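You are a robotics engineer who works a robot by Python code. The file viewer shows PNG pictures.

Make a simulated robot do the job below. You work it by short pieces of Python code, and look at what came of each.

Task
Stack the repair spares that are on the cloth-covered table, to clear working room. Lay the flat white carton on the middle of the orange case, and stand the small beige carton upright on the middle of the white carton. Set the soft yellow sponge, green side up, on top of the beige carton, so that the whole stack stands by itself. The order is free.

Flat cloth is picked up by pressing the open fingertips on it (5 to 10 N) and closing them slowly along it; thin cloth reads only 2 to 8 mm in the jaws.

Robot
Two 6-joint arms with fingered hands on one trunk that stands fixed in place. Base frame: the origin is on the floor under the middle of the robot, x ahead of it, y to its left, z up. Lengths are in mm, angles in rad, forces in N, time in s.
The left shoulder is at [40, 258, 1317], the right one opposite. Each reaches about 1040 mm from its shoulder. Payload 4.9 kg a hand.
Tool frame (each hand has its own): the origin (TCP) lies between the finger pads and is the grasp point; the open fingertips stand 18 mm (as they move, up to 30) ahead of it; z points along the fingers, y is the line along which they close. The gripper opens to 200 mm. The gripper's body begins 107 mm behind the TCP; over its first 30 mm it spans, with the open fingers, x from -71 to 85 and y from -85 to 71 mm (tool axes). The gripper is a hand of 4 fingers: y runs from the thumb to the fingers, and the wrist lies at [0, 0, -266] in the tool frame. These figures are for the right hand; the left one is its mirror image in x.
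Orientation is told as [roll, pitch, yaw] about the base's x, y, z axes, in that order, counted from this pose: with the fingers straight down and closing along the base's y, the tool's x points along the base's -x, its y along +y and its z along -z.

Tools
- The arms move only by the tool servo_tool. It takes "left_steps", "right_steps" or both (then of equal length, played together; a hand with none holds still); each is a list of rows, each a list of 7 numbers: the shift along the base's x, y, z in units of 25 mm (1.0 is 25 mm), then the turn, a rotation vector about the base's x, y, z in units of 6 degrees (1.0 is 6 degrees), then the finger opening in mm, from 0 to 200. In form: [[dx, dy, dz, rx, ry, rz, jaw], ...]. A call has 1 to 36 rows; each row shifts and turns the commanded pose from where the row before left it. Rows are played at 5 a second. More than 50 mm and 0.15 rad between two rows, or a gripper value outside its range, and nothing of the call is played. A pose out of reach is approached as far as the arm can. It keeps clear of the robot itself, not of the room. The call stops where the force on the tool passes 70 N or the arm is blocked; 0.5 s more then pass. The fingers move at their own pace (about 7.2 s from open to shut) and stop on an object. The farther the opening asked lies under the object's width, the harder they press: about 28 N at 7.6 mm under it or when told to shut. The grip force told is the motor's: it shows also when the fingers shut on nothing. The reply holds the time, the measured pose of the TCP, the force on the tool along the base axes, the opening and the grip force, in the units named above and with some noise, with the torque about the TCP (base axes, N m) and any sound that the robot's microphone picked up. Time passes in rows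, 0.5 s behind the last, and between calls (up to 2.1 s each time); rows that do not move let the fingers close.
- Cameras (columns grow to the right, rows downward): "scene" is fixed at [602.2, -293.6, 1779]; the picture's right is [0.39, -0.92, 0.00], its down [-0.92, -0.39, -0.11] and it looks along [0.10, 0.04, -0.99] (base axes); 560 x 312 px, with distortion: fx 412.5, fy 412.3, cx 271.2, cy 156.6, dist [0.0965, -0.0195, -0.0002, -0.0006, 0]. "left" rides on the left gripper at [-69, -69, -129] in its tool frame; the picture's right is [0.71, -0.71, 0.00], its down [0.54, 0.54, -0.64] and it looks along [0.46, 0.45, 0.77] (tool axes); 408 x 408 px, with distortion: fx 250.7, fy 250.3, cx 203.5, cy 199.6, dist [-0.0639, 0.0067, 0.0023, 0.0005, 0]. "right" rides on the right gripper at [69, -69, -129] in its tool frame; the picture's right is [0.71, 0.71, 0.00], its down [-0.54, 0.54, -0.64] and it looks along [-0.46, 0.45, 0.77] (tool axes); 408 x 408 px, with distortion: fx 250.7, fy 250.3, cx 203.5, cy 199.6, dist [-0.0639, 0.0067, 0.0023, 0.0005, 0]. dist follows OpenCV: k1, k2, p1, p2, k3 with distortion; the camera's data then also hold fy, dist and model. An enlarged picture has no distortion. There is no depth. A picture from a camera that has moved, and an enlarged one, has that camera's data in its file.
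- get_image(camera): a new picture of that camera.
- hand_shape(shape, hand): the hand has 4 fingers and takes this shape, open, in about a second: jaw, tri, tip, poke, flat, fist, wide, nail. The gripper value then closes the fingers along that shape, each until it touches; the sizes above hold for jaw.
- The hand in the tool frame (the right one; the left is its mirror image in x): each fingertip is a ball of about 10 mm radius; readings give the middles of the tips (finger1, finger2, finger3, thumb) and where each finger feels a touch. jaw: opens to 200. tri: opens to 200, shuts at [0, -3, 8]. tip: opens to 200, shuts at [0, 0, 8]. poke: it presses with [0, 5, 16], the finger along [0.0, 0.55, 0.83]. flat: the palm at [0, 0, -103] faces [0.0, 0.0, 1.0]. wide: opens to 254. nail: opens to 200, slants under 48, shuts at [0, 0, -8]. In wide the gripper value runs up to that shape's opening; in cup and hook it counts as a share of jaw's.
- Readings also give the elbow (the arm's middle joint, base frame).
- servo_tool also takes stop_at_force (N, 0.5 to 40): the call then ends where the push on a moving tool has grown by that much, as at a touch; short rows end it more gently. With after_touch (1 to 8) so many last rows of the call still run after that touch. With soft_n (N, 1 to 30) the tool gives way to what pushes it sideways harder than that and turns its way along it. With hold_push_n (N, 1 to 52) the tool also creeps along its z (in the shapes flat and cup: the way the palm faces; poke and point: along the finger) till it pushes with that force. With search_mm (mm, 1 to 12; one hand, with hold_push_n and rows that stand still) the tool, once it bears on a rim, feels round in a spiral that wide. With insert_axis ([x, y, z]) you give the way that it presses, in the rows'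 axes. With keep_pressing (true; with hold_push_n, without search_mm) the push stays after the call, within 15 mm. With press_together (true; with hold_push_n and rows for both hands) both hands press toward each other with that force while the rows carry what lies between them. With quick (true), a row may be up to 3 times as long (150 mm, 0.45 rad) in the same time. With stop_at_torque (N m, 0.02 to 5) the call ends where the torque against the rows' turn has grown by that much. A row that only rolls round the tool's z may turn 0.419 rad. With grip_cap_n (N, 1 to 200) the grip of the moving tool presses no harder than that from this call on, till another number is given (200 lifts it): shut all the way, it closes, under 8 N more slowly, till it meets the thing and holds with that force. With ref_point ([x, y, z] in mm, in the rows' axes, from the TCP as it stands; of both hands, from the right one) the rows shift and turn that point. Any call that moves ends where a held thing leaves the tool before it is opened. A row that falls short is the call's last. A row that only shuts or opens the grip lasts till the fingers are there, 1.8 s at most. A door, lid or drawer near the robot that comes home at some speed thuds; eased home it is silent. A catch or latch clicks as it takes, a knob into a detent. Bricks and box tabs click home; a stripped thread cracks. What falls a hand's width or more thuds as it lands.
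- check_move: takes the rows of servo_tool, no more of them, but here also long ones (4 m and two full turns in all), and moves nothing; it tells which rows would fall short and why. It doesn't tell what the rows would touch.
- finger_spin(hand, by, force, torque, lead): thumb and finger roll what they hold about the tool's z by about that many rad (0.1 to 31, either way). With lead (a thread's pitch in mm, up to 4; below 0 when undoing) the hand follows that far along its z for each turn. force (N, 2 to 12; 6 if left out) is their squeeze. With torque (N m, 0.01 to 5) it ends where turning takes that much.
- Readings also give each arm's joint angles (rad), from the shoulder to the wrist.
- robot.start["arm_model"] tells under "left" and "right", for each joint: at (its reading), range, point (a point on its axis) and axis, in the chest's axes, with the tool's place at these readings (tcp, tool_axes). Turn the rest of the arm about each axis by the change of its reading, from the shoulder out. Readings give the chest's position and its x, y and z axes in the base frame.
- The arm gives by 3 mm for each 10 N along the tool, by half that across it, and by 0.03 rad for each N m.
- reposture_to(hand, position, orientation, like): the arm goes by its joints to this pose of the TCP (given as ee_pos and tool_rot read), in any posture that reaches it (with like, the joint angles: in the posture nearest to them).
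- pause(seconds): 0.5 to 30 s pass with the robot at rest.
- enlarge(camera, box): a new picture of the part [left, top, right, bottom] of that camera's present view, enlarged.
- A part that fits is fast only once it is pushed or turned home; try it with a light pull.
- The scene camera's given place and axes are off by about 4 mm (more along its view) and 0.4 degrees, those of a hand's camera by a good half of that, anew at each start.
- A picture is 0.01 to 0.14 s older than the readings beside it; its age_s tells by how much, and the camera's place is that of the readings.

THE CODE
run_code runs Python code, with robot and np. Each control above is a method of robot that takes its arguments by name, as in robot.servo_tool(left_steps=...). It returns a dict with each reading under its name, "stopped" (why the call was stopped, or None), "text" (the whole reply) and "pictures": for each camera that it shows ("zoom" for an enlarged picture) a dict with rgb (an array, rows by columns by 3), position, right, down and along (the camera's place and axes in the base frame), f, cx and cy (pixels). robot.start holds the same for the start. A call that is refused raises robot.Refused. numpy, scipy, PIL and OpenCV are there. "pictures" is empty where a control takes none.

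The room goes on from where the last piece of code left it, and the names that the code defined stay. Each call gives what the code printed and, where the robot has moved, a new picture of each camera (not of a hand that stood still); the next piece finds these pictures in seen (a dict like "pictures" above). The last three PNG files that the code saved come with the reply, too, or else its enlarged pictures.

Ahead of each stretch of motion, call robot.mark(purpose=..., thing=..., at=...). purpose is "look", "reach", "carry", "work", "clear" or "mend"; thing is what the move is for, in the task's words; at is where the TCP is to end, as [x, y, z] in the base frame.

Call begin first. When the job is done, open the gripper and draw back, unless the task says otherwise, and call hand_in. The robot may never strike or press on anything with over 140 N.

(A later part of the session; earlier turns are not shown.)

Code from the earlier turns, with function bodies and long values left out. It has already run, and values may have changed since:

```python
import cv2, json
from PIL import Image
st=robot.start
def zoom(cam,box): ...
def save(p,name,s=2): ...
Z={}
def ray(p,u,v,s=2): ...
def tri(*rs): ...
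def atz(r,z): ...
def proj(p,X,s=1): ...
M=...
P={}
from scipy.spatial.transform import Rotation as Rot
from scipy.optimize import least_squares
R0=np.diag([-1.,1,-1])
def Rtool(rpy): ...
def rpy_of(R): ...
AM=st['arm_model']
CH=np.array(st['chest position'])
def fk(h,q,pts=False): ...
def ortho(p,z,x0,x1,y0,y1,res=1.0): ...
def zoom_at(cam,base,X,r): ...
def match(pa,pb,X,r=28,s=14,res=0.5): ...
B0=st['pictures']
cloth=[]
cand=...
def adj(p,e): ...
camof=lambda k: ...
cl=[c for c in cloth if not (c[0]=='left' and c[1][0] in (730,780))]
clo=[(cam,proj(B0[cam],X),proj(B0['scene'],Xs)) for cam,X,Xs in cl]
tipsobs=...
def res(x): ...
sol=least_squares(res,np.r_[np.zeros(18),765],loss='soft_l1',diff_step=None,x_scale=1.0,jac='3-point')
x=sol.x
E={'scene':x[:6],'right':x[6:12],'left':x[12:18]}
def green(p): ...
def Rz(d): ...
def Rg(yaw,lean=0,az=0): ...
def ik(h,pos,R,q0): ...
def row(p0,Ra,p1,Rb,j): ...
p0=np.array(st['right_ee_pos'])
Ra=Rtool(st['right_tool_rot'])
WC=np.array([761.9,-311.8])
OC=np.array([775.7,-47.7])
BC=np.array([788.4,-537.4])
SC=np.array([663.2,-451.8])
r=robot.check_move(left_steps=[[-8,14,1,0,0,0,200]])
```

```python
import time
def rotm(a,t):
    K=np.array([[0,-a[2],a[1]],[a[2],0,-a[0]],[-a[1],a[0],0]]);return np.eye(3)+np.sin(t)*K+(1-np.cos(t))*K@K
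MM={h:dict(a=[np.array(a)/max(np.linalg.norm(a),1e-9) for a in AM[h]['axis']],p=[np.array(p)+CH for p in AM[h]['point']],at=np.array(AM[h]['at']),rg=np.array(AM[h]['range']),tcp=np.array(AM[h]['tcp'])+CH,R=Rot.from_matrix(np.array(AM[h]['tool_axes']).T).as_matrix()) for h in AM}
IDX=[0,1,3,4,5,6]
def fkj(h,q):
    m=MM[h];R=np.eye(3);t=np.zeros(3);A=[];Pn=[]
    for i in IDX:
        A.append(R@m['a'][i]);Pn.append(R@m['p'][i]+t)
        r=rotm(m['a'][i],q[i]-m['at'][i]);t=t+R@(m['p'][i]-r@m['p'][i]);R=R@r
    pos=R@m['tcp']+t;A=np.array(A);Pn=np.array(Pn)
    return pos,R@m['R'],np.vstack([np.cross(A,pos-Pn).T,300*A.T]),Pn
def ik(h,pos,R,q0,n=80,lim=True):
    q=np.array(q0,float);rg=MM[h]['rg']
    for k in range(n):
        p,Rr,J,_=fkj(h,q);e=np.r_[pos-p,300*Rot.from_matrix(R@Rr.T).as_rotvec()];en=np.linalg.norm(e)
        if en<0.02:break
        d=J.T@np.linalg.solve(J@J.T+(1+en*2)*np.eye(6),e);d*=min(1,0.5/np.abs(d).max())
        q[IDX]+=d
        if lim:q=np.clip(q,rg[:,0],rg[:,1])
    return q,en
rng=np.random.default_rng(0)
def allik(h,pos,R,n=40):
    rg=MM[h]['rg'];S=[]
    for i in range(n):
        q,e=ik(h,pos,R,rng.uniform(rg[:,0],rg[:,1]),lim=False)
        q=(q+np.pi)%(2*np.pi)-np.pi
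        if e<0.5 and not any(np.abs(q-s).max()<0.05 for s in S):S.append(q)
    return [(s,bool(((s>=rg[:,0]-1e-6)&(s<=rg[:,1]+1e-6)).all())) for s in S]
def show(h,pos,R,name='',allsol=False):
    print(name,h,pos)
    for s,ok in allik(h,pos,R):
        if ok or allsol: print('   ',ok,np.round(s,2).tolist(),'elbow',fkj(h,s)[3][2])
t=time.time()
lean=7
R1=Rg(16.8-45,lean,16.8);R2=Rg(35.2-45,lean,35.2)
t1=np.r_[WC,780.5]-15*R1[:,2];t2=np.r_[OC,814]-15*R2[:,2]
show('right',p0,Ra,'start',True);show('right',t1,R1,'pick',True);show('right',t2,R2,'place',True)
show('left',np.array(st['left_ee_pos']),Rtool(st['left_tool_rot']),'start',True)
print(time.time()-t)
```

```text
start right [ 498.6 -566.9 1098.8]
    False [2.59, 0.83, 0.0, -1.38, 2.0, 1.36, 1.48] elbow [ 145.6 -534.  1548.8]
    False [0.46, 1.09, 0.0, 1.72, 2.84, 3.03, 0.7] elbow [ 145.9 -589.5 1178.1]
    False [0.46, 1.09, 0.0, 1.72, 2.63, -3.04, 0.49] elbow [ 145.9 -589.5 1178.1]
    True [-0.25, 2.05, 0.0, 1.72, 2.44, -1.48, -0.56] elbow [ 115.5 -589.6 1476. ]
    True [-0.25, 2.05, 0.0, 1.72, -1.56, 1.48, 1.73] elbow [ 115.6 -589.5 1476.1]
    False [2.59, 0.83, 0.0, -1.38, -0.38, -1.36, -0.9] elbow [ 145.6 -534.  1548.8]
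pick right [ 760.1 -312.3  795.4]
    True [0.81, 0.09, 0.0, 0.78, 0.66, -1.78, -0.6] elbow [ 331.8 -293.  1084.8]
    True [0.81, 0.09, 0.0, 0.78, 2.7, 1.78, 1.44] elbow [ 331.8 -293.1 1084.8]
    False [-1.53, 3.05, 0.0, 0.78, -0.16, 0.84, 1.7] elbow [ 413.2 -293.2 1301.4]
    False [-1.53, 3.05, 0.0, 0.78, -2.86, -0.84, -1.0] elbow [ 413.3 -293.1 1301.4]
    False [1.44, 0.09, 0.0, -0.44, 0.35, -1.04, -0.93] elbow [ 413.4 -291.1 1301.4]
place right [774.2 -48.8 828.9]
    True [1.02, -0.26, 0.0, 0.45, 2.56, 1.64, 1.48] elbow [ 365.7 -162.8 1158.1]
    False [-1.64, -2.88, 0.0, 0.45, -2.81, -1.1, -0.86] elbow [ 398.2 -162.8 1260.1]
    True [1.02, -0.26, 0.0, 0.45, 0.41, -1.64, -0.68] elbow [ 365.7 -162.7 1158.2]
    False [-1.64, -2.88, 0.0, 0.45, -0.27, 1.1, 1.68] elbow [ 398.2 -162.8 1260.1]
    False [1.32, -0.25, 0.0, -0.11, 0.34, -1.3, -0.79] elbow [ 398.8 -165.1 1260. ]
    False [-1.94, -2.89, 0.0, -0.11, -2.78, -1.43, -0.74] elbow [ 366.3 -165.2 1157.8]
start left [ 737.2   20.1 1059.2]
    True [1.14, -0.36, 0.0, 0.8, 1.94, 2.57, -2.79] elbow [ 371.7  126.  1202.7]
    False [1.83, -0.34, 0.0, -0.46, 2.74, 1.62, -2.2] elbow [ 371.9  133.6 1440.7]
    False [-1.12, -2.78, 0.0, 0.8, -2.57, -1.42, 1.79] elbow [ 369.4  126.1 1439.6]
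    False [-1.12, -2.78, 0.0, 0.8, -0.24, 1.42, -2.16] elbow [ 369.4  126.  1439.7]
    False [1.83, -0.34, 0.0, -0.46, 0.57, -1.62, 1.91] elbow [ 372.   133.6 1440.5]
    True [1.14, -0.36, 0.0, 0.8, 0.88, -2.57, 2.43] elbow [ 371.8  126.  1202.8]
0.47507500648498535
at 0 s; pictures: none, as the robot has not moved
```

```python
qd=np.array([0.81,0.09,0,0.78,0.66,-1.78,-0.6])
def tipsof(pos,R,r=110,z=8): return np.array([pos+R@np.array(t) for t in ([r,0,z],[0,r,z],[-r,0,z],[0,-r,z])])
for dz in (100,150):
    pre=t1+np.array([-10,0,dz]);qp,e=ik('right',pre,R1,qd);print(pre,np.round(qp,2).tolist(),e)
    qs=np.array(st['right_joint angles'])
    for s in np.linspace(0,1,11):
        p,R,_,Pn=fkj('right',qs+(qp-qs)*s);print('  ',p,np.degrees(rpy_of(R)),tipsof(p,R)[:,2].min().round(),Pn[2])
def test(name,xy,ztip,yaw,lean,az,tz=19,ups=(0,60,120)):
    R=Rg(yaw,lean,az);t=np.r_[xy,ztip]-tz*R[:,2]
    for u in ups:
        q,e=ik('right',t+[0,0,u],R,qd);print(name,lean,u,np.round(q,2).tolist(),round(e,1))
for l in (5,6,7):
    test('wpick',WC,780,16.8-45,l,16.8,15);test('wplace',OC,813.5,35.2-45,l,35.2,15)
for l in (12,14):
    test('bpick',BC,830,16.5,l,-15);test('bplace',OC,897,35.2,l,3.7)
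for l in (0,5,10,15):
    test('spick',SC,777,16.6,l,0,ups=(0,100,200));test('splace',OC,941,35.2,l,18.6)
r=robot.check_move(left_steps=[[0,12.4,-0.4,0,0,0,200]]);print(r['text'])
```

```text
[ 750.1 -312.3  895.4] [0.79, 0.11, 0.0, 1.05, 0.87, -2.15, -0.38] 0.0021194125634170714
   [ 498.4 -567.  1100.4] [ -0.1  -0.1 -25.8] 1092.0 [ 115.7 -589.  1477.2]
   [ 509.2 -619.6 1094.6] [  2.2  -5.1 -28.6] 1077.0 [  88.7 -616.2 1417.7]
   [ 517.9 -661.6 1074.5] [  4.4  -8.8 -32.1] 1050.0 [  74.9 -629.9 1351. ]
   [ 528.5 -688.2 1041.5] [  6.4 -10.9 -35.7] 1013.0 [  75.7 -629.6 1282. ]
   [ 544.8 -695.4  999.6] [  8.1 -11.5 -38.8] 970.0 [  91.  -615.2 1215.7]
   [ 568.8 -680.6  954.4] [  9.3 -10.8 -40.9] 926.0 [ 119.3 -587.3 1157. ]
   [ 600.9 -643.   912.7] [  9.8  -9.3 -41.7] 886.0 [ 157.8 -547.  1110. ]
   [ 639.2 -583.7  881.3] [  9.7  -7.5 -40.8] 855.0 [ 202.7 -495.8 1077.8]
   [ 680.1 -505.8  865.9] [  8.9  -5.9 -38.2] 841.0 [ 249.3 -435.7 1062.3]
   [ 718.8 -413.6  870.1] [  7.3  -4.9 -34. ] 848.0 [ 292.8 -368.8 1063.8]
   [ 750.1 -312.3  895.4] [  5.   -4.9 -28.4] 878.0 [ 328.4 -297.7 1081.3]
[ 750.1 -312.3  945.4] [0.84, 0.11, 0.0, 1.11, 0.97, -2.31, -0.27] 0.011296338642386574
   [ 498.4 -567.  1100.4] [ -0.1  -0.1 -25.8] 1092.0 [ 115.7 -589.  1477.2]
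   [ 506.2 -616.4 1095.7] [  2.1  -4.5 -28.6] 1079.0 [  88.3 -616.2 1418. ]
   [ 513.4 -654.8 1077.1] [  4.2  -7.7 -31.9] 1054.0 [  74.6 -629.9 1351.5]
   [ 523.9 -678.  1046.8] [  6.2  -9.5 -35.3] 1021.0 [  76.1 -629.6 1282.8]
   [ 540.9 -682.5 1008.8] [  8.   -9.9 -38.2] 982.0 [  92.6 -615.3 1217. ]
   [ 566.3 -666.2  969.1] [  9.2  -9.3 -40.1] 944.0 [ 122.5 -587.6 1159.2]
   [ 599.9 -628.5  934. ] [  9.8  -7.9 -40.7] 908.0 [ 162.7 -547.5 1113.5]
   [ 639.3 -570.8  910. ] [  9.8  -6.4 -39.9] 884.0 [ 209.3 -496.5 1083.1]
   [ 680.9 -496.   902.1] [  9.   -5.1 -37.4] 877.0 [ 257.3 -436.6 1069.7]
   [ 719.5 -408.2  913.6] [  7.4  -4.5 -33.5] 892.0 [ 301.8 -369.9 1073.6]
   [ 750.1 -312.3  945.4] [  5.   -4.9 -28.4] 928.0 [ 337.8 -299.  1093.5]
wpick 5 0 [0.85, 0.09, 0.0, 0.7, 0.64, -1.78, -0.59] 0.0
wpick 5 60 [0.85, 0.09, 0.0, 0.86, 0.75, -1.99, -0.48] 0.0
wpick 5 120 [0.88, 0.1, 0.0, 0.96, 0.87, -2.19, -0.36] 0.0
wplace 5 0 [1.21, -0.26, 0.0, 0.1, 0.36, -1.47, -0.72] 1.5
wplace 5 60 [1.05, -0.27, 0.0, 0.55, 0.49, -1.86, -0.58] 0.0
wplace 5 120 [1.06, -0.28, 0.0, 0.68, 0.59, -2.06, -0.48] 0.0
wpick 6 0 [0.83, 0.09, 0.0, 0.74, 0.65, -1.78, -0.59] 0.0
wpick 6 60 [0.83, 0.1, 0.0, 0.89, 0.76, -1.99, -0.48] 0.0
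wpick 6 120 [0.86, 0.1, 0.0, 0.99, 0.87, -2.18, -0.36] 0.0
wplace 6 0 [1.08, -0.26, 0.0, 0.35, 0.39, -1.6, -0.68] 0.0
wplace 6 60 [1.02, -0.27, 0.0, 0.61, 0.49, -1.87, -0.58] 0.0
wplace 6 120 [1.04, -0.28, 0.0, 0.72, 0.59, -2.07, -0.48] 0.0
wpick 7 0 [0.81, 0.09, 0.0, 0.78, 0.66, -1.77, -0.6] 0.0
wpick 7 60 [0.81, 0.1, 0.0, 0.92, 0.76, -1.98, -0.48] 0.0
wpick 7 120 [0.84, 0.1, 0.0, 1.02, 0.88, -2.17, -0.36] 0.0
wplace 7 0 [1.02, -0.26, 0.0, 0.44, 0.4, -1.64, -0.68] 0.0
wplace 7 60 [0.99, -0.27, 0.0, 0.66, 0.5, -1.88, -0.58] 0.0
wplace 7 120 [1.01, -0.28, 0.0, 0.76, 0.6, -2.07, -0.48] 0.0
bpick 12 0 [1.05, 0.36, 0.0, 0.41, 0.63, -1.52, -1.75] 0.0
bpick 12 60 [1.01, 0.38, 0.0, 0.62, 0.75, -1.75, -1.62] 0.0
bpick 12 120 [1.04, 0.39, 0.0, 0.72, 0.83, -1.93, -1.53] 0.0
bplace 12 0 [0.87, -0.33, 0.0, 0.91, 0.39, -1.95, -1.35] 0.0
bplace 12 60 [0.92, -0.34, 0.0, 0.98, 0.48, -2.11, -1.27] 0.0
bplace 12 120 [0.99, -0.34, 0.0, 1.01, 0.59, -2.27, -1.17] 0.0
bpick 14 0 [0.97, 0.37, 0.0, 0.55, 0.67, -1.55, -1.71] 0.0
bpick 14 60 [0.96, 0.39, 0.0, 0.71, 0.77, -1.76, -1.61] 0.0
bpick 14 120 [0.99, 0.4, 0.0, 0.8, 0.85, -1.92, -1.52] 0.0
bplace 14 0 [0.83, -0.34, 0.0, 0.97, 0.36, -1.93, -1.37] 0.0
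bplace 14 60 [0.88, -0.35, 0.0, 1.03, 0.45, -2.09, -1.29] 0.0
bplace 14 120 [0.96, -0.35, 0.0, 1.06, 0.55, -2.25, -1.2] 0.0
spick 0 0 [0.61, 0.33, 0.0, 1.05, 0.97, -2.08, -1.32] 0.0
spick 0 100 [0.66, 0.36, 0.0, 1.22, 1.24, -2.44, -1.05] 0.0
spick 0 200 [0.78, 0.39, 0.0, 1.29, 1.74, -2.86, -0.55] 52.2
splace 0 0 [1.25, -0.28, 0.0, 0.36, 0.57, -1.99, -1.27] 0.0
splace 0 60 [1.28, -0.29, 0.0, 0.47, 0.68, -2.18, -1.16] 0.0
splace 0 120 [1.36, -0.29, 0.0, 0.47, 0.79, -2.32, -1.07] 0.0
spick 5 0 [0.53, 0.35, 0.0, 1.17, 0.98, -2.0, -1.33] 0.0
spick 5 100 [0.59, 0.4, 0.0, 1.33, 1.23, -2.34, -1.09] 0.0
spick 5 200 [0.7, 0.42, 0.0, 1.41, 1.59, -2.76, -0.73] 0.0
splace 5 0 [1.06, -0.3, 0.0, 0.71, 0.58, -2.1, -1.24] 0.0
splace 5 60 [1.12, -0.3, 0.0, 0.76, 0.69, -2.26, -1.14] 0.0
splace 5 120 [1.2, -0.3, 0.0, 0.76, 0.81, -2.41, -1.03] 0.0
spick 10 0 [0.45, 0.38, 0.0, 1.28, 0.98, -1.91, -1.35] 0.0
spick 10 100 [0.51, 0.43, 0.0, 1.43, 1.2, -2.22, -1.13] 0.0
spick 10 200 [0.63, 0.46, 0.0, 1.5, 1.5, -2.58, -0.84] 0.0
splace 10 0 [0.94, -0.31, 0.0, 0.91, 0.55, -2.09, -1.27] 0.0
splace 10 60 [1.01, -0.31, 0.0, 0.95, 0.66, -2.26, -1.17] 0.0
splace 10 120 [1.09, -0.31, 0.0, 0.95, 0.78, -2.41, -1.05] 0.0
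spick 15 0 [0.37, 0.41, 0.0, 1.36, 0.97, -1.8, -1.38] 0.0
spick 15 100 [0.43, 0.47, 0.0, 1.52, 1.18, -2.09, -1.17] 0.0
spick 15 200 [0.56, 0.51, 0.0, 1.59, 1.43, -2.42, -0.93] 0.0
splace 15 0 [0.85, -0.32, 0.0, 1.06, 0.51, -2.05, -1.32] 0.0
splace 15 60 [0.92, -0.33, 0.0, 1.1, 0.61, -2.21, -1.22] 0.0
splace 15 120 [1.0, -0.33, 0.0, 1.1, 0.72, -2.37, -1.11] 0.0
left hand would fall short: row 1 (row 1: joint 5 at its end (1 is at the shoulder); short by 179.0 mm and 0.0 rad; no clear posture reaches the last pose from here; it does with the tool turned by [0.244, -0.122, 0.0] rad about the base axes)
left fingertips at the last pose, as now bent (base frame): [[836.0, 284.0, 1042.0], [785.0, 431.0, 1043.0], [638.0, 380.0, 1042.0], [689.0, 233.0, 1042.0]]
at 0 s; pictures: scene
```

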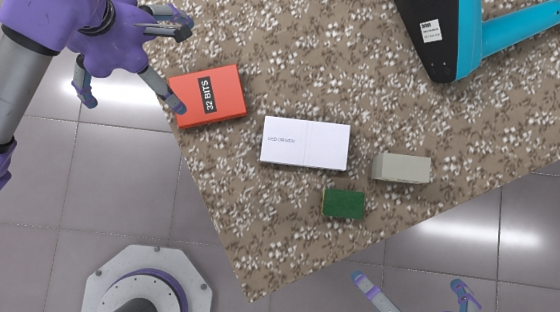

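```python
LW=6.3
R1=Rg(16.8-45,LW,16.8);R2=Rg(35.2-45,LW,35.2)
t1=np.r_[WC,780.5]-15*R1[:,2]
pre=t1+np.array([-10,-3,170]);qp,e=ik('right',pre,R1,qd);print(pre,qp,e)
robot.mark(purpose='reach',thing='flat white carton',at=t1.round(1).tolist())
r=robot.reposture_to(hand='right',position=pre.tolist(),orientation=rpy_of(R1).tolist(),like=qp.tolist())
print(r['text'],np.round(rpy_of(R1),3).tolist())
```

```text
[ 750.3 -315.3  965.4] [ 0.9  0.1  0.   1.1  1.  -2.4 -0.2] 0.009378775951963453
time: 6.7
left_ee_pos: [737.2, 20.3, 1059.0]
left_tool_rot: [0.002, 0.0, -0.451]
left_wrist_force: [0.6, -0.7, 0.6]
left_ft_torque: [-0.02, 0.02, 0.02]
left_grip_width: 199.7
left_gripper_force: 0.1
left_shape: jaw
left_fingertips: [[-110.3, -0.5, 7.6], [-0.5, 109.9, 7.9], [110.3, -0.5, 7.4], [0.1, -109.3, 7.5]]
left_joint angles: [1.147, -0.36, 0.0, 0.799, 0.888, -2.578, 2.435]
left_elbow: [372.5, 126.2, 1204.7]
right_ee_pos: [642.4, -545.0, 954.3]
right_tool_rot: [0.239, -0.178, -0.63]
right_wrist_force: [0.3, 0.7, 0.0]
right_ft_torque: [-0.01, 0.02, 0.02]
right_grip_width: 199.8
right_gripper_force: 0.0
right_shape: jaw
right_fingertips: [[108.5, 0.1, 7.5], [0.4, 109.7, 7.1], [-108.5, 0.2, 8.1], [-0.8, -110.9, 8.3]]
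right_joint angles: [-0.869, 2.389, 0.0, 1.445, 2.88, -0.625, -1.112]
right_elbow: [268.6, -512.7, 1464.9]
chest position: [0.7, -0.0, 1317.9]
chest axes: [[1.0, 0.0, -0.0001], [0.0, 1.0, -0.0001], [0.0001, 0.0001, 1.0]] [0.078, -0.078, -0.495]
at 7 s; pictures: scene, right
```

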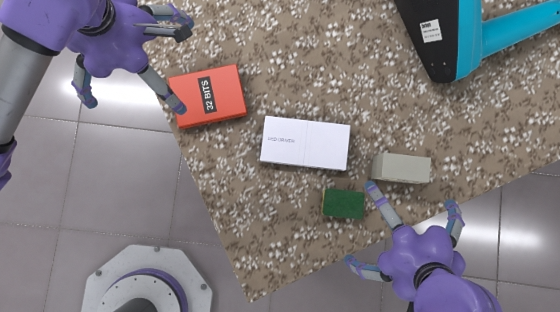

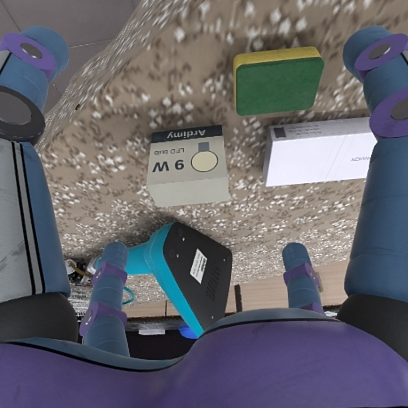

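```python
print({k:v for k,v in r.items() if k not in('text','pictures')})
g=robot.get_image(camera='scene');print(g['text'])
pc=np.array(r['right_ee_pos']);Rc=Rtool(r['right_tool_rot'])
print(fkj('right',np.array(r['right_joint angles']))[0])
show('right',pc,Rc,'now',True)
c=robot.check_move(right_steps=[row(pc,Rc,pre,R1,200)]);print(c['text'])
print(robot.reposture_to.__doc__)
```

```text
{'stopped': None, 'time': 6.7, 'left_ee_pos': [737.2, 20.3, 1059.0], 'left_tool_rot': [0.002, 0.0, -0.451], 'left_wrist_force': [0.6, -0.7, 0.6], 'left_ft_torque': [-0.02, 0.02, 0.02], 'left_grip_width': 199.7, 'left_gripper_force': 0.1, 'left_shape': 'jaw', 'left_fingertips': [[-110.3, -0.5, 7.6], [-0.5, 109.9, 7.9], [110.3, -0.5, 7.4], [0.1, -109.3, 7.5]], 'left_joint angles': [1.147, -0.36, 0.0, 0.799, 0.888, -2.578, 2.435], 'left_elbow': [372.5, 126.2, 1204.7], 'right_ee_pos': [642.4, -545.0, 954.3], 'right_tool_rot': [0.239, -0.178, -0.63], 'right_wrist_force': [0.3, 0.7, 0.0], 'right_ft_torque': [-0.01, 0.02, 0.02], 'right_grip_width': 199.8, 'right_gripper_force': 0.0, 'right_shape': 'jaw', 'right_fingertips': [[108.5, 0.1, 7.5], [0.4, 109.7, 7.1], [-108.5, 0.2, 8.1], [-0.8, -110.9, 8.3]], 'right_joint angles': [-0.869, 2.389, 0.0, 1.445, 2.88, -0.625, -1.112], 'right_elbow': [268.6, -512.7, 1464.9], 'chest position': [0.7, -0.0, 1317.9], 'chest axes': [[1.0, 0.0, -0.0001], [0.0, 1.0, -0.0001], [0.0001, 0.0001, 1.0]]}
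taken
[ 642.  -545.7  955.2]
now right [ 642.4 -545.   954.3]
    False [0.46, 0.75, 0.0, 1.44, -3.0, 2.05, 1.43] elbow [ 192.  -512.6 1088.1]
    False [2.04, 0.64, 0.0, -1.1, 2.88, 0.78, 1.41] elbow [ 293.2 -480.  1483.5]
    True [-0.87, 2.39, 0.0, 1.44, -0.58, 0.62, 1.71] elbow [ 270.9 -512.6 1468.4]
    False [-0.87, 2.39, 0.0, 1.44, 2.88, -0.62, -1.12] elbow [ 270.9 -512.6 1468.5]
    True [0.46, 0.75, 0.0, 1.44, 1.52, -2.05, -0.34] elbow [ 192.  -512.5 1088.1]
    False [2.04, 0.64, 0.0, -1.1, 0.14, -0.78, -1.32] elbow [ 293.2 -479.9 1483.5]
    False [-2.45, 2.51, 0.0, -1.1, -1.83, -1.98, -0.57] elbow [ 206.4 -480.  1065.5]
    False [-2.45, 2.51, 0.0, -1.1, 0.01, 1.98, 1.28] elbow [ 206.4 -480.1 1065.6]
right hand would fall short: row 1 (row 1: the arm is stretched; short by 115.0 mm and 0.087 rad; no clear posture reaches the last pose from here)
right fingertips at the last pose, as now bent (base frame): [[757.0, -46.0, 973.0], [898.0, 16.0, 961.0], [959.0, -126.0, 964.0], [817.0, -188.0, 976.0]]
None
at 7 s; pictures: scene
```

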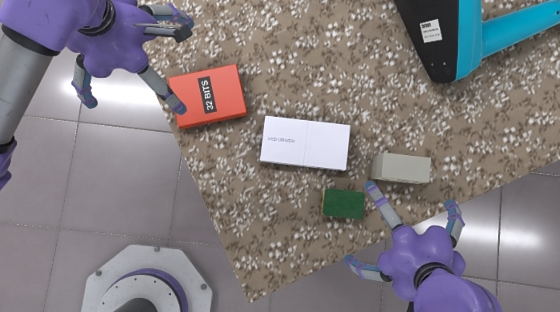

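```python
qn=np.array(r['right_joint angles'])
def path(qa,qb,n=11):
    for s in np.linspace(0,1,n):
        q=qa+(qb-qa)*s;p,R,J,Pn=fkj('right',q);print('  ',np.round(q,2).tolist(),p,np.degrees(rpy_of(R)),tipsof(p,R)[:,2].min().round(),Pn[2],round(np.linalg.det(J)/1e13,1))
path(qn,qp,15)
```

```text
[-0.87, 2.39, 0.0, 1.44, 2.88, -0.62, -1.11] [ 642.  -545.7  955.2] [ 13.8 -10.2 -36.2] 922.0 [ 269.8 -513.4 1468.7] 56.3
   [-0.74, 2.23, 0.0, 1.42, 2.75, -0.75, -1.05] [ 622.2 -602.   988.5] [ 15.  -10.6 -38.2] 953.0 [ 219.  -554.1 1462.9] 55.6
   [-0.62, 2.06, 0.0, 1.4, 2.61, -0.88, -0.98] [ 595.3 -650.5 1005.8] [ 16.1 -10.6 -40.2] 968.0 [ 170.  -587.1 1442.4] 49.2
   [-0.5, 1.9, 0.0, 1.37, 2.48, -1.0, -0.92] [ 566.4 -688.7 1007.1] [ 16.9 -10.1 -42.1] 968.0 [ 127.2 -611.3 1408.7] 37.4
   [-0.37, 1.74, 0.0, 1.35, 2.35, -1.13, -0.86] [ 540.3 -714.7  993.7] [ 17.5  -9.2 -43.9] 954.0 [  93.9 -626.3 1364. ] 20.8
   [-0.25, 1.58, 0.0, 1.32, 2.22, -1.25, -0.79] [ 521.2 -727.1  968.8] [ 17.9  -7.7 -45.3] 928.0 [  72.9 -631.5 1311.7] 0.7
   [-0.12, 1.41, 0.0, 1.3, 2.08, -1.38, -0.73] [ 512.3 -724.9  936.4] [ 18.1  -5.9 -46.1] 895.0 [  65.9 -626.9 1255.7] -21.5
   [-0.0, 1.25, 0.0, 1.28, 1.95, -1.51, -0.67] [ 515.6 -708.2  901.8] [ 18.   -4.  -46.3] 860.0 [  73.3 -612.5 1200.5] -44.2
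   [0.12, 1.09, 0.0, 1.25, 1.82, -1.63, -0.6] [ 531.4 -677.7  870.1] [ 17.5  -2.  -45.7] 829.0 [  94.4 -588.9 1150. ] -65.5
   [0.25, 0.93, 0.0, 1.23, 1.68, -1.76, -0.54] [ 558.5 -634.7  846.7] [ 16.7  -0.4 -44.3] 807.0 [ 127.3 -556.5 1108.3] -83.8
   [0.37, 0.76, 0.0, 1.2, 1.55, -1.88, -0.47] [ 594.4 -581.4  835.8] [ 15.5   0.8 -42.1] 799.0 [ 169.  -516.2 1078.4] -97.7
   [0.5, 0.6, 0.0, 1.18, 1.42, -2.01, -0.41] [ 635.8 -520.2  840.9] [ 13.7   1.1 -39.3] 807.0 [ 215.8 -469.1 1062.5] -106.3
   [0.62, 0.44, 0.0, 1.15, 1.29, -2.14, -0.35] [ 678.4 -453.8  864. ] [ 11.4   0.5 -35.9] 834.0 [ 263.5 -416.5 1061.7] -108.8
   [0.74, 0.28, 0.0, 1.13, 1.15, -2.26, -0.28] [ 718.  -384.8  905.6] [  8.3  -1.4 -32.3] 882.0 [ 307.7 -359.7 1075.6] -105.3
   [0.87, 0.11, 0.0, 1.11, 1.02, -2.39, -0.22] [ 750.3 -315.3  965.4] [  4.5  -4.5 -28.4] 949.0 [ 344.6 -300.2 1103. ] -96.3
at 7 s; pictures: none, as the robot has not moved
```

```python
from scipy.optimize import minimize
def mk(x): return np.array([x[0],1.52,0,x[1],x[2],x[3],x[4]])
def cost(x):
    qm=mk(x);c=0
    for qa,qb in ((qn,qm),(qm,qp)):
        F=[fkj('right',qa+(qb-qa)*s)[:2] for s in np.linspace(0,1,13)]
        for (pa,Ra_),(pb,Rb) in zip(F,F[1:]):
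            c+=np.linalg.norm(pb-pa)+250*np.linalg.norm(Rot.from_matrix(Rb@Ra_.T).as_rotvec())
            c+=0.3*max(0,915-tipsof(pb,Rb)[:,2].min())**2+0.3*max(0,935-pb[2])**2
    return c
s=minimize(cost,[-0.1,1.5,2.2,-1.6,-0.6],method='L-BFGS-B',bounds=[(-1,2),(0.5,2.3),(-2.7,2.7),(-2.6,-0.6),(-2.8,2.8)])
qm=mk(s.x);print(s.fun);path(qn,qm,6);path(qm,qp,11)
```

```text
829.7472771164104
   [-0.87, 2.39, 0.0, 1.44, 2.88, -0.62, -1.11] [ 642.  -545.7  955.2] [ 13.8 -10.2 -36.2] 922.0 [ 269.8 -513.4 1468.7] 56.3
   [-0.68, 2.22, 0.0, 1.51, 2.72, -0.81, -0.95] [ 603.1 -565.7  996.2] [ 15.5  -6.6 -37.9] 959.0 [ 207.1 -556.7 1471.5] 55.5
   [-0.49, 2.04, 0.0, 1.57, 2.55, -1.0, -0.79] [ 569.6 -573.9 1023.9] [ 16.7  -4.3 -38.3] 985.0 [ 149.4 -590.9 1451.5] 46.4
   [-0.3, 1.87, 0.0, 1.63, 2.39, -1.19, -0.63] [ 548.1 -574.  1042.9] [ 17.2  -3.9 -37.9] 1003.0 [ 104.5 -615.2 1412.2] 31.3
   [-0.11, 1.69, 0.0, 1.69, 2.23, -1.38, -0.47] [ 542.9 -568.9 1059.8] [ 17.2  -5.8 -37.5] 1020.0 [  78.4 -628.7 1359.6] 13.1
   [0.07, 1.52, 0.0, 1.75, 2.07, -1.56, -0.31] [ 554.7 -560.5 1082.7] [ 17.  -10.4 -37.7] 1043.0 [  74.7 -631.  1301.4] -5.2
   [0.07, 1.52, 0.0, 1.75, 2.07, -1.56, -0.31] [ 554.7 -560.5 1082.7] [ 17.  -10.4 -37.7] 1043.0 [  74.7 -631.  1301.4] -5.2
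   [0.15, 1.38, 0.0, 1.68, 1.96, -1.65, -0.3] [ 570.7 -584.7 1068.4] [ 17.9 -12.  -40.1] 1028.0 [  83.9 -624.7 1252.7] -20.7
   [0.23, 1.24, 0.0, 1.62, 1.86, -1.73, -0.29] [ 587.1 -599.5 1048.5] [ 18.3 -12.7 -42.1] 1007.0 [ 100.6 -611.1 1207. ] -37.4
   [0.31, 1.1, 0.0, 1.55, 1.75, -1.81, -0.28] [ 605.  -602.9 1024.8] [ 18.4 -12.6 -43.6] 984.0 [ 124.  -590.5 1166.1] -54.3
   [0.39, 0.96, 0.0, 1.49, 1.65, -1.89, -0.27] [ 625.  -594.1  999.8] [ 17.9 -11.8 -44.4] 959.0 [ 152.9 -563.4 1131.7] -70.1
   [0.47, 0.82, 0.0, 1.43, 1.54, -1.98, -0.26] [ 647.1 -572.6  976.4] [ 16.9 -10.5 -44.2] 937.0 [ 185.7 -530.2 1104.9] -83.9
   [0.55, 0.68, 0.0, 1.36, 1.44, -2.06, -0.25] [ 670.5 -539.   957.3] [ 15.4  -8.9 -43.1] 921.0 [ 220.7 -491.7 1086.7] -94.6
   [0.63, 0.53, 0.0, 1.3, 1.33, -2.14, -0.25] [ 694.1 -494.4  945. ] [ 13.4  -7.3 -40.8] 912.0 [ 256.  -448.5 1077.6] -101.4
   [0.71, 0.39, 0.0, 1.23, 1.23, -2.22, -0.24] [ 716.3 -440.7  941.6] [ 10.9  -6.  -37.6] 913.0 [ 289.7 -401.6 1077.6] -104.0
   [0.79, 0.25, 0.0, 1.17, 1.12, -2.3, -0.23] [ 735.6 -380.2  948.2] [  8.   -5.  -33.4] 925.0 [ 319.8 -351.8 1086.3] -102.3
   [0.87, 0.11, 0.0, 1.11, 1.02, -2.39, -0.22] [ 750.3 -315.3  965.4] [  4.5  -4.5 -28.4] 949.0 [ 344.6 -300.2 1103. ] -96.3
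at 7 s; pictures: none, as the robot has not moved
```

```python
def rep(r,h='right'):
    print('t',r['time'],'stopped',r['stopped'])
    for k,v in r.items():
        if k.startswith(h) or not (k.startswith(('left','right','chest')) or k in('text','pictures','time','stopped')): print('  ',k,v)
pm,Rm,_,_=fkj('right',qm)
robot.mark(purpose='mend',thing='arm posture for the flat white carton',at=pm.round(1).tolist())
r=robot.reposture_to(hand='right',position=pm.tolist(),orientation=rpy_of(Rm).tolist(),like=qm.tolist());rep(r)
```

```text
t 11.6 stopped None
   right_ee_pos [554.6, -560.4, 1082.9]
   right_tool_rot [0.298, -0.185, -0.665]
   right_wrist_force [-0.3, 0.1, 0.2]
   right_ft_torque [-0.02, 0.04, 0.01]
   right_grip_width 199.8
   right_gripper_force 0.0
   right_shape jaw
   right_fingertips [[108.5, 0.1, 7.5], [0.4, 109.7, 7.1], [-108.5, 0.2, 8.1], [-0.8, -110.9, 8.3]]
   right_joint angles [0.009, 1.606, 0.0, 1.747, 2.098, -1.459, -0.349]
   right_elbow [72.5, -632.6, 1329.9]
at 12 s; pictures: scene, right
```

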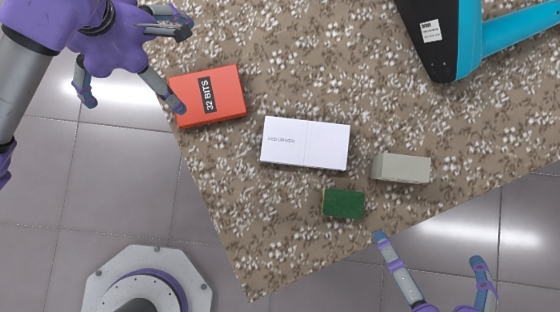

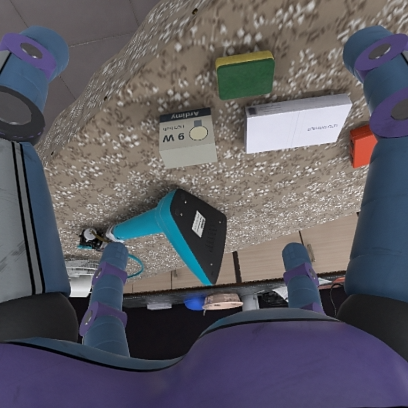

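```python
qc=np.array(r['right_joint angles'])
def track(qa,qb,lam,iters,n=30,q0=None):
    q=qa.copy() if q0 is None else q0.copy()
    for s in list(np.linspace(0,1,n))+[1]*5:
        s=3*s*s-2*s**3
        pt,Rt,_,_=fkj('right',qa+(qb-qa)*s)
        for k in range(iters):
            p,Rr,J,_=fkj('right',q);e=np.r_[pt-p,300*Rot.from_matrix(Rt@Rr.T).as_rotvec()]
            q[IDX]+=J.T@np.linalg.solve(J@J.T+lam**2*np.eye(6),e);q=np.clip(q,MM['right']['rg'][:,0],MM['right']['rg'][:,1])
    return q
for lam,it in ((10,5),(30,10),(50,20)):
    print(lam,it,np.round(track(np.array(st['right_joint angles']),qp,lam,it,60),2).tolist(),np.round(track(qn,qm,lam,it,40),3).tolist())
J=fkj('right',qc)[2];nv=np.linalg.svd(J)[2][-1];print(np.round(nv,2).tolist())
v=-np.eye(6)[1];v=v-(v@nv)*nv;v/=-v[1];print(np.round(v,2).tolist())
for amt,d4 in ((0.2,0),(0.2,-0.2),(0.22,-0.15)):
    qb=qc.copy();qb[IDX]+=amt*v;qb[3]+=d4
    path(qc,qb,3)
    for lam,it in ((3,10),(10,5),(30,10),(50,20),(50,3)): print('     ',np.round(track(qc,qb,lam,it,15),2).tolist())
```

```text
10 5 [-1.05, 2.57, 0.0, 1.34, 2.86, -0.77, -0.96] [-0.005, 1.621, 0.0, 1.746, 2.108, -1.443, -0.363]
30 10 [-1.04, 2.57, 0.0, 1.36, 2.86, -0.75, -0.96] [-0.005, 1.621, 0.0, 1.746, 2.108, -1.444, -0.363]
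50 20 [-1.03, 2.57, 0.0, 1.4, 2.86, -0.7, -0.96] [-0.005, 1.621, 0.0, 1.746, 2.108, -1.444, -0.363]
[0.42, -0.54, 0.02, -0.24, -0.63, 0.29]
[-0.32, -1.0, -0.01, 0.18, 0.47, -0.22]
   [0.01, 1.61, 0.0, 1.75, 2.1, -1.46, -0.35] [ 555.6 -560.8 1084. ] [ 17.2 -10.5 -38.1] 1045.0 [  73.3 -631.3 1331.3] 3.6
   [-0.02, 1.51, 0.0, 1.75, 2.12, -1.41, -0.37] [ 555.2 -526.4 1043.8] [ 23.5  -5.5 -39.2] 993.0 [  72.9 -630.7 1293. ] -6.5
   [-0.05, 1.41, 0.0, 1.74, 2.13, -1.36, -0.39] [ 553.1 -491.  1008.4] [ 29.6  -0.4 -40.1] 947.0 [  70.  -626.4 1254.9] -16.3
      [-0.05, 1.41, 0.0, 1.74, 2.13, -1.36, -0.39]
      [-0.05, 1.41, 0.0, 1.74, 2.13, -1.36, -0.39]
      [-0.05, 1.41, 0.0, 1.74, 2.13, -1.36, -0.39]
      [-0.05, 1.41, 0.0, 1.74, 2.13, -1.36, -0.39]
      [-0.05, 1.41, 0.0, 1.74, 2.13, -1.36, -0.39]
   [0.01, 1.61, 0.0, 1.75, 2.1, -1.46, -0.35] [ 555.6 -560.8 1084. ] [ 17.2 -10.5 -38.1] 1045.0 [  73.3 -631.3 1331.3] 3.6
   [-0.02, 1.51, 0.0, 1.65, 2.12, -1.41, -0.37] [ 561.5 -575.4 1040.5] [ 23.1  -5.3 -44.8] 990.0 [  72.9 -630.7 1293. ] -7.2
   [-0.05, 1.41, 0.0, 1.54, 2.13, -1.36, -0.39] [ 561.6 -590.   991.4] [ 27.8   0.5 -51.4] 933.0 [  70.  -626.4 1254.9] -19.8
      [-0.05, 1.41, 0.0, 1.54, 2.13, -1.36, -0.39]
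      [-0.05, 1.41, 0.0, 1.54, 2.13, -1.36, -0.39]
      [-0.05, 1.41, 0.0, 1.54, 2.13, -1.36, -0.39]
      [-0.05, 1.41, 0.0, 1.54, 2.13, -1.36, -0.39]
      [-0.05, 1.41, 0.0, 1.54, 2.13, -1.36, -0.39]
   [0.01, 1.61, 0.0, 1.75, 2.1, -1.46, -0.35] [ 555.6 -560.8 1084. ] [ 17.2 -10.5 -38.1] 1045.0 [  73.3 -631.3 1331.3] 3.6
   [-0.03, 1.5, 0.0, 1.67, 2.12, -1.41, -0.37] [ 560.3 -559.6 1037.2] [ 23.8  -4.8 -43.5] 986.0 [  72.7 -630.5 1289.1] -8.1
   [-0.06, 1.39, 0.0, 1.59, 2.14, -1.35, -0.4] [ 560.9 -558.   987.5] [ 29.3   1.4 -48.8] 927.0 [  69.2 -625.1 1247.4] -21.3
      [-0.06, 1.39, 0.0, 1.59, 2.14, -1.35, -0.4]
      [-0.06, 1.39, 0.0, 1.59, 2.14, -1.35, -0.4]
      [-0.06, 1.39, 0.0, 1.59, 2.14, -1.35, -0.4]
      [-0.06, 1.39, 0.0, 1.59, 2.14, -1.35, -0.4]
      [-0.06, 1.39, 0.0, 1.59, 2.14, -1.35, -0.4]
at 12 s; pictures: none, as the robot has not moved
```

```python
qb=qc.copy();qb[IDX]+=0.16*v;qb[0]+=0.015;qb[3]-=0.02
print([np.round(track(qc,qb,lam,it,15),2).tolist() for lam,it in ((3,10),(50,3))])
pb,Rb,_,_=fkj('right',qb);print(pb)
robot.mark(purpose='mend',thing='arm posture for the flat white carton',at=pb.round(1).tolist())
r=robot.reposture_to(hand='right',position=pb.tolist(),orientation=rpy_of(Rb).tolist(),like=qb.tolist());rep(r)
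c=robot.check_move(right_steps=[row(pb,Rb,t1+[-10,-3,100],R1,200)]);print(c['text'])
```

```text
[[-0.03, 1.45, 0.0, 1.73, 2.13, -1.38, -0.38], [-0.03, 1.45, 0.0, 1.73, 2.13, -1.38, -0.38]]
[ 560.2 -515.  1028.5]
t 13.0 stopped None
   right_ee_pos [560.1, -514.5, 1029.6]
   right_tool_rot [0.481, -0.053, -0.715]
   right_wrist_force [-1.3, 0.0, -0.2]
   right_ft_torque [0.01, -0.01, -0.01]
   right_grip_width 199.8
   right_gripper_force 0.1
   right_shape jaw
   right_fingertips [[108.5, 0.1, 7.5], [0.4, 109.7, 7.1], [-108.5, 0.2, 8.1], [-0.8, -110.9, 8.3]]
   right_joint angles [-0.01, 1.429, 0.0, 1.724, 2.121, -1.407, -0.37]
   right_elbow [73.0, -625.3, 1263.6]
every row is in reach
right fingertips at the last pose, as now bent (base frame): [[656.0, -263.0, 879.0], [803.0, -218.0, 896.0], [847.0, -367.0, 896.0], [700.0, -412.0, 879.0]]
at 13 s; pictures: scene, right
```

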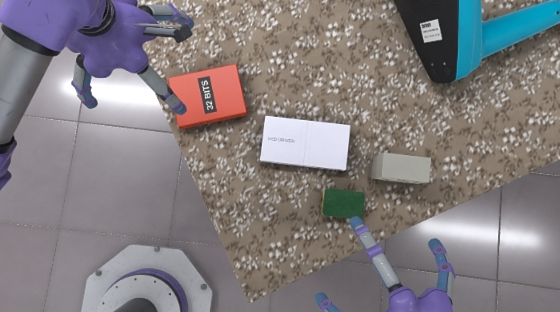

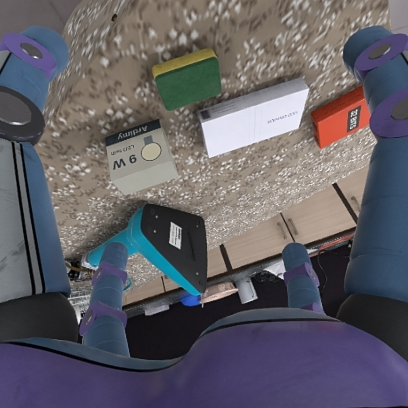

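```python
from scipy.interpolate import BSpline
from scipy.spatial.transform import Slerp
CMD={'right':[pb.copy(),Rb.copy(),200.],'left':[np.array([737.2,20.2,1059.1]),Rtool([0.002,0,-0.451]),200.]}
def plan(h,pts,R=None,jaw=None,n=None,vmax=42,rspan=(0,1),start=None):
    p0,Ra,j0=start or CMD[h];R=Ra if R is None else R;jaw=j0 if jaw is None else jaw
    C=np.array([p0]+[np.array(p,float) for p in pts]);k=min(2,len(C)-1)
    kn=np.r_[[0]*k,np.linspace(0,1,len(C)-k+1),[1]*k];S=BSpline(kn,C,k)(np.linspace(0,1,400))
    L=np.r_[0,np.cumsum(np.linalg.norm(np.diff(S,axis=0),axis=1))];rv=Rot.from_matrix(R@Ra.T).as_rotvec()
    if n is None: n=int(max(3,np.ceil(1.5*L[-1]/vmax),np.ceil(1.5*np.linalg.norm(rv)/(rspan[1]-rspan[0])/0.12)))
    poses=[]
    for i in range(1,n+1):
        s=i/n;s=3*s*s-2*s**3
        p=np.array([np.interp(s*L[-1],L,S[:,a]) for a in range(3)])
        u=np.clip((s-rspan[0])/(rspan[1]-rspan[0]),0,1)
        poses.append((p,Rot.from_rotvec(rv*u).as_matrix()@Ra,float(jaw)))
    return poses
def rows(h,poses):
    out=[];p,R,_=CMD[h]
    for p1,Rn,j in poses: out.append([float(a) for a in row(p,R,p1,Rn,j)]);p,R=p1,Rn
    return out
def preview(h,poses,q,step=1):
    for i,(p,R,j) in enumerate(poses):
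        q,e=ik(h,p,R,q)
        if i%step==0 or i==len(poses)-1: print('  ',p,np.round(q,2).tolist(),round(e,1),tipsof(p,R)[:,2].min().round())
    print(robot.check_move(**{h+'_steps':rows(h,poses)})['text'])
def go(right=None,left=None,**kw):
    a={h+'_steps':rows(h,ps) for h,ps in (('right',right),('left',left)) if ps}
    r=robot.servo_tool(**a,**kw)
    for h,ps in (('right',right),('left',left)):
        if ps:
            CMD[h]=list(ps[-1]) if not r['stopped'] else [np.array(r[h+'_ee_pos']),Rtool(r[h+'_tool_rot']),ps[-1][2]]
            rep(r,h);print('   cmd',CMD[h][0],np.round(rpy_of(CMD[h][1]),3).tolist())
    return r
# cloth matches from this pose, for the table height
SZ={}
for xx in range(520,1000,60):
  for yy in range(-640,0,60):
    try: SZ[xx,yy]=zoom_at('scene',B0['scene'],[xx,yy,761.],44)
    except robot.Refused: pass
VIEWS=[]
def addview():
    base=robot.get_image(camera='right')['pictures']['right'];obs=[]
    for (xx,yy),pa in SZ.items():
        X=np.array([xx,yy,761.])
        d=X-base['position']
        if pa is None or d@base['along']<0.68*np.linalg.norm(d): continue
        try: pz=zoom_at('right',base,X,24)
        except robot.Refused: continue
        if pz is None: continue
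        c,Xs=match(pa,pz,X,r=22)
        if c>0.97: obs.append((proj(base,X),proj(B0['scene'],Xs)))
    VIEWS.append((base,obs));print('matches',len(obs))
addview()
hov=t1+[0,0,62]
pr=plan('right',[t1+[-15,-10,165],hov],R1,rspan=(0.05,0.85),n=15);preview('right',pr,r['right_joint angles'])
ql=np.array(r['left_joint angles']);ql2=ql.copy();ql2[1]=0.02;ql2[0]=1.12
pl,Rl,_,_=fkj('left',ql2);print(pl,np.degrees(rpy_of(Rl)))
plf=plan('left',[pl],Rl,n=15);preview('left',plf,ql,3)
```

```text
matches 16
   [ 563.2 -511.9 1027.4] [0.03, 1.38, 0.0, 1.72, 2.09, -1.46, -0.34] 0.0 969.0
   [ 571.5 -503.2 1024.2] [0.12, 1.25, 0.0, 1.72, 2.02, -1.59, -0.27] 0.0 966.0
   [ 584.4 -489.9 1019.1] [0.24, 1.08, 0.0, 1.7, 1.94, -1.8, -0.17] 0.0 964.0
   [ 600.9 -472.7 1012.2] [0.34, 0.92, 0.0, 1.68, 1.87, -2.0, -0.09] 0.0 960.0
   [ 620.1 -452.8 1003.4] [0.43, 0.76, 0.0, 1.64, 1.79, -2.17, -0.03] 0.0 956.0
   [ 641.3 -431.   992.7] [0.51, 0.62, 0.0, 1.59, 1.7, -2.31, -0.01] 0.0 950.0
   [ 663.3 -408.3  980.1] [0.58, 0.49, 0.0, 1.52, 1.58, -2.39, -0.01] 0.0 942.0
   [ 685.2 -385.8  965.5] [0.64, 0.37, 0.0, 1.43, 1.43, -2.42, -0.07] 0.0 933.0
   [ 706.  -364.7  948.9] [0.69, 0.28, 0.0, 1.33, 1.27, -2.39, -0.15] 0.0 921.0
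   [ 724.6 -346.   930.4] [0.74, 0.2, 0.0, 1.22, 1.11, -2.32, -0.24] 0.0 908.0
   [ 739.8 -331.1  910.6] [0.78, 0.15, 0.0, 1.11, 0.96, -2.24, -0.33] 0.0 893.0
   [ 750.6 -320.7  890.9] [0.81, 0.12, 0.0, 1.02, 0.86, -2.14, -0.39] 0.0 874.0
   [ 756.8 -315.   873.6] [0.82, 0.1, 0.0, 0.96, 0.81, -2.06, -0.44] 0.0 857.0
   [ 759.6 -312.8  861.7] [0.82, 0.1, 0.0, 0.92, 0.77, -2.01, -0.47] 0.0 845.0
   [ 760.3 -312.3  857.4] [0.82, 0.1, 0.0, 0.91, 0.76, -2.0, -0.48] 0.0 841.0
every row is in reach
right fingertips at the last pose, as now bent (base frame): [[666.0, -260.0, 841.0], [813.0, -215.0, 858.0], [857.0, -363.0, 858.0], [710.0, -409.0, 841.0]]
[ 761.9  312.1 1027.7] [ 8.5  3.9 -5.8]
   [ 737.5   23.9 1058.7] [1.14, -0.36, 0.0, 0.8, 0.88, -2.58, 2.43] 0.0 1050.0
   [ 741.5   71.4 1053.6] [1.11, -0.3, 0.0, 0.86, 0.93, -2.65, 2.49] 0.0 1043.0
   [ 748.3  151.6 1045. ] [1.09, -0.2, 0.0, 0.9, 0.98, -2.71, 2.53] 0.0 1030.0
   [ 755.5  236.4 1035.8] [1.09, -0.08, 0.0, 0.88, 0.97, -2.68, 2.51] 0.0 1016.0
   [ 760.7  297.9 1029.2] [1.11, 0.0, 0.0, 0.82, 0.91, -2.6, 2.45] 0.0 1006.0
   [ 761.9  312.1 1027.7] [1.12, 0.02, 0.0, 0.8, 0.89, -2.58, 2.44] 0.0 1004.0
every row is in reach
left fingertips at the last pose, as now bent (base frame): [[871.0, 304.0, 1014.0], [773.0, 423.0, 1038.0], [652.0, 326.0, 1029.0], [750.0, 207.0, 1005.0]]
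at 13 s; pictures: scene, 414_zoom.png, 415_zoom.png, 416_zoom.png
```

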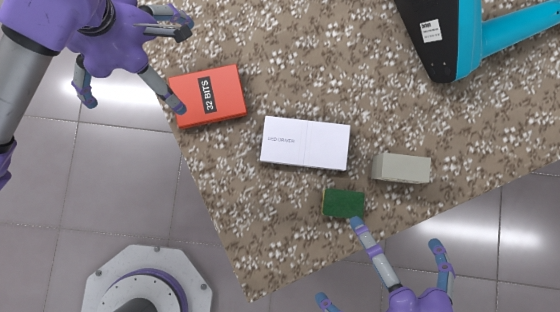

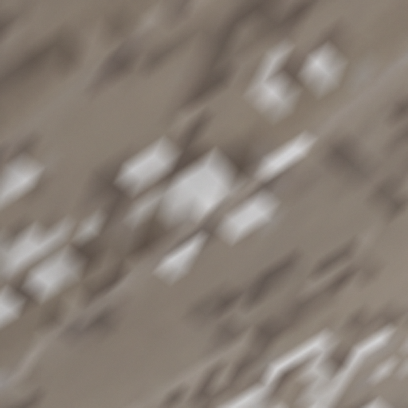

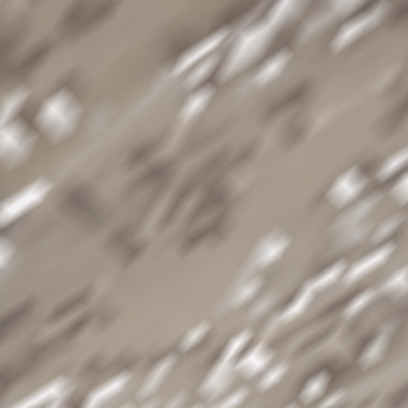

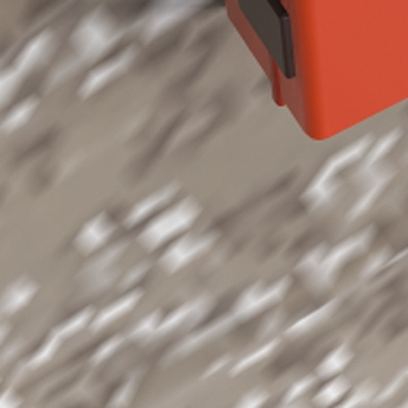

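```python
pr=[(p,R,194.) for p,R,j in pr]
robot.mark(purpose='reach',thing='flat white carton',at=t1.round(1).tolist())
r=go(right=pr,left=plf)
```

```text
t 16.3 stopped None
   right_ee_pos [761.8, -312.4, 856.1]
   right_tool_rot [0.082, -0.078, -0.495]
   right_wrist_force [-0.1, 0.6, -0.1]
   right_ft_torque [0.02, 0.01, 0.02]
   right_grip_width 192.3
   right_gripper_force 0.1
   right_shape jaw
   right_fingertips [[106.7, -0.7, 8.0], [0.0, 106.7, 7.8], [-106.5, -0.1, 8.3], [-0.6, -107.9, 8.1]]
   right_joint angles [0.831, 0.098, 0.0, 0.895, 0.764, -1.99, -0.482]
   right_elbow [338.2, -294.8, 1092.5]
   right joints allow a turn about the tool's z of [3.491, -2.443]
   cmd [ 760.3 -312.3  857.4] [0.078, -0.078, -0.495]
t 16.3 stopped None
   left_ee_pos [762.0, 313.0, 1029.7]
   left_tool_rot [0.141, 0.068, -0.103]
   left_wrist_force [-0.5, -0.4, 0.9]
   left_ft_torque [0.01, 0.02, 0.0]
   left_grip_width 199.7
   left_gripper_force 0.1
   left_shape jaw
   left_fingertips [[-110.3, -0.5, 7.6], [-0.5, 109.9, 7.9], [110.3, -0.5, 7.4], [0.1, -109.3, 7.5]]
   left_joint angles [1.124, 0.023, 0.0, 0.801, 0.901, -2.588, 2.442]
   left_elbow [394.3, 262.9, 1186.9]
   left joints allow a turn about the tool's z of [5.411, -0.524]
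   cmd [ 761.9  312.1 1027.7] [0.148, 0.068, -0.101]
at 16 s; pictures: scene, right, left
```

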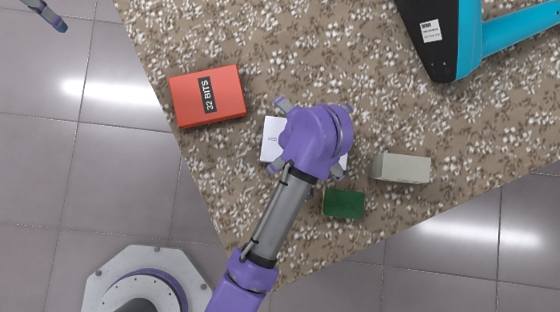

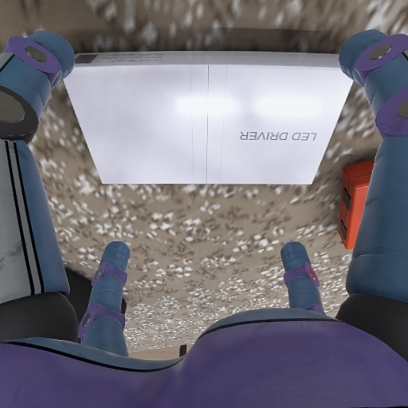

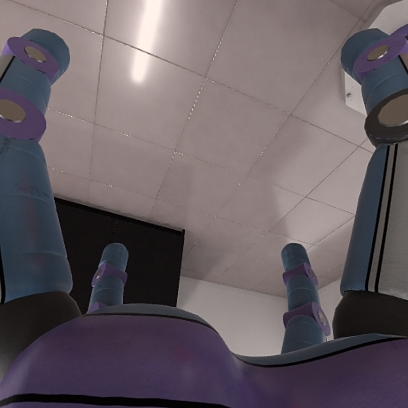

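```python
addview()
Z['r2']=zoom('right',[40,0,380,340]);save(Z['r2'],'r2.png',3)
Z['so2']=zoom('scene',[150,58,270,134]);save(Z['so2'],'so2.png')
```

```text
matches 5
at 16 s; pictures: r2.png, so2.png
```

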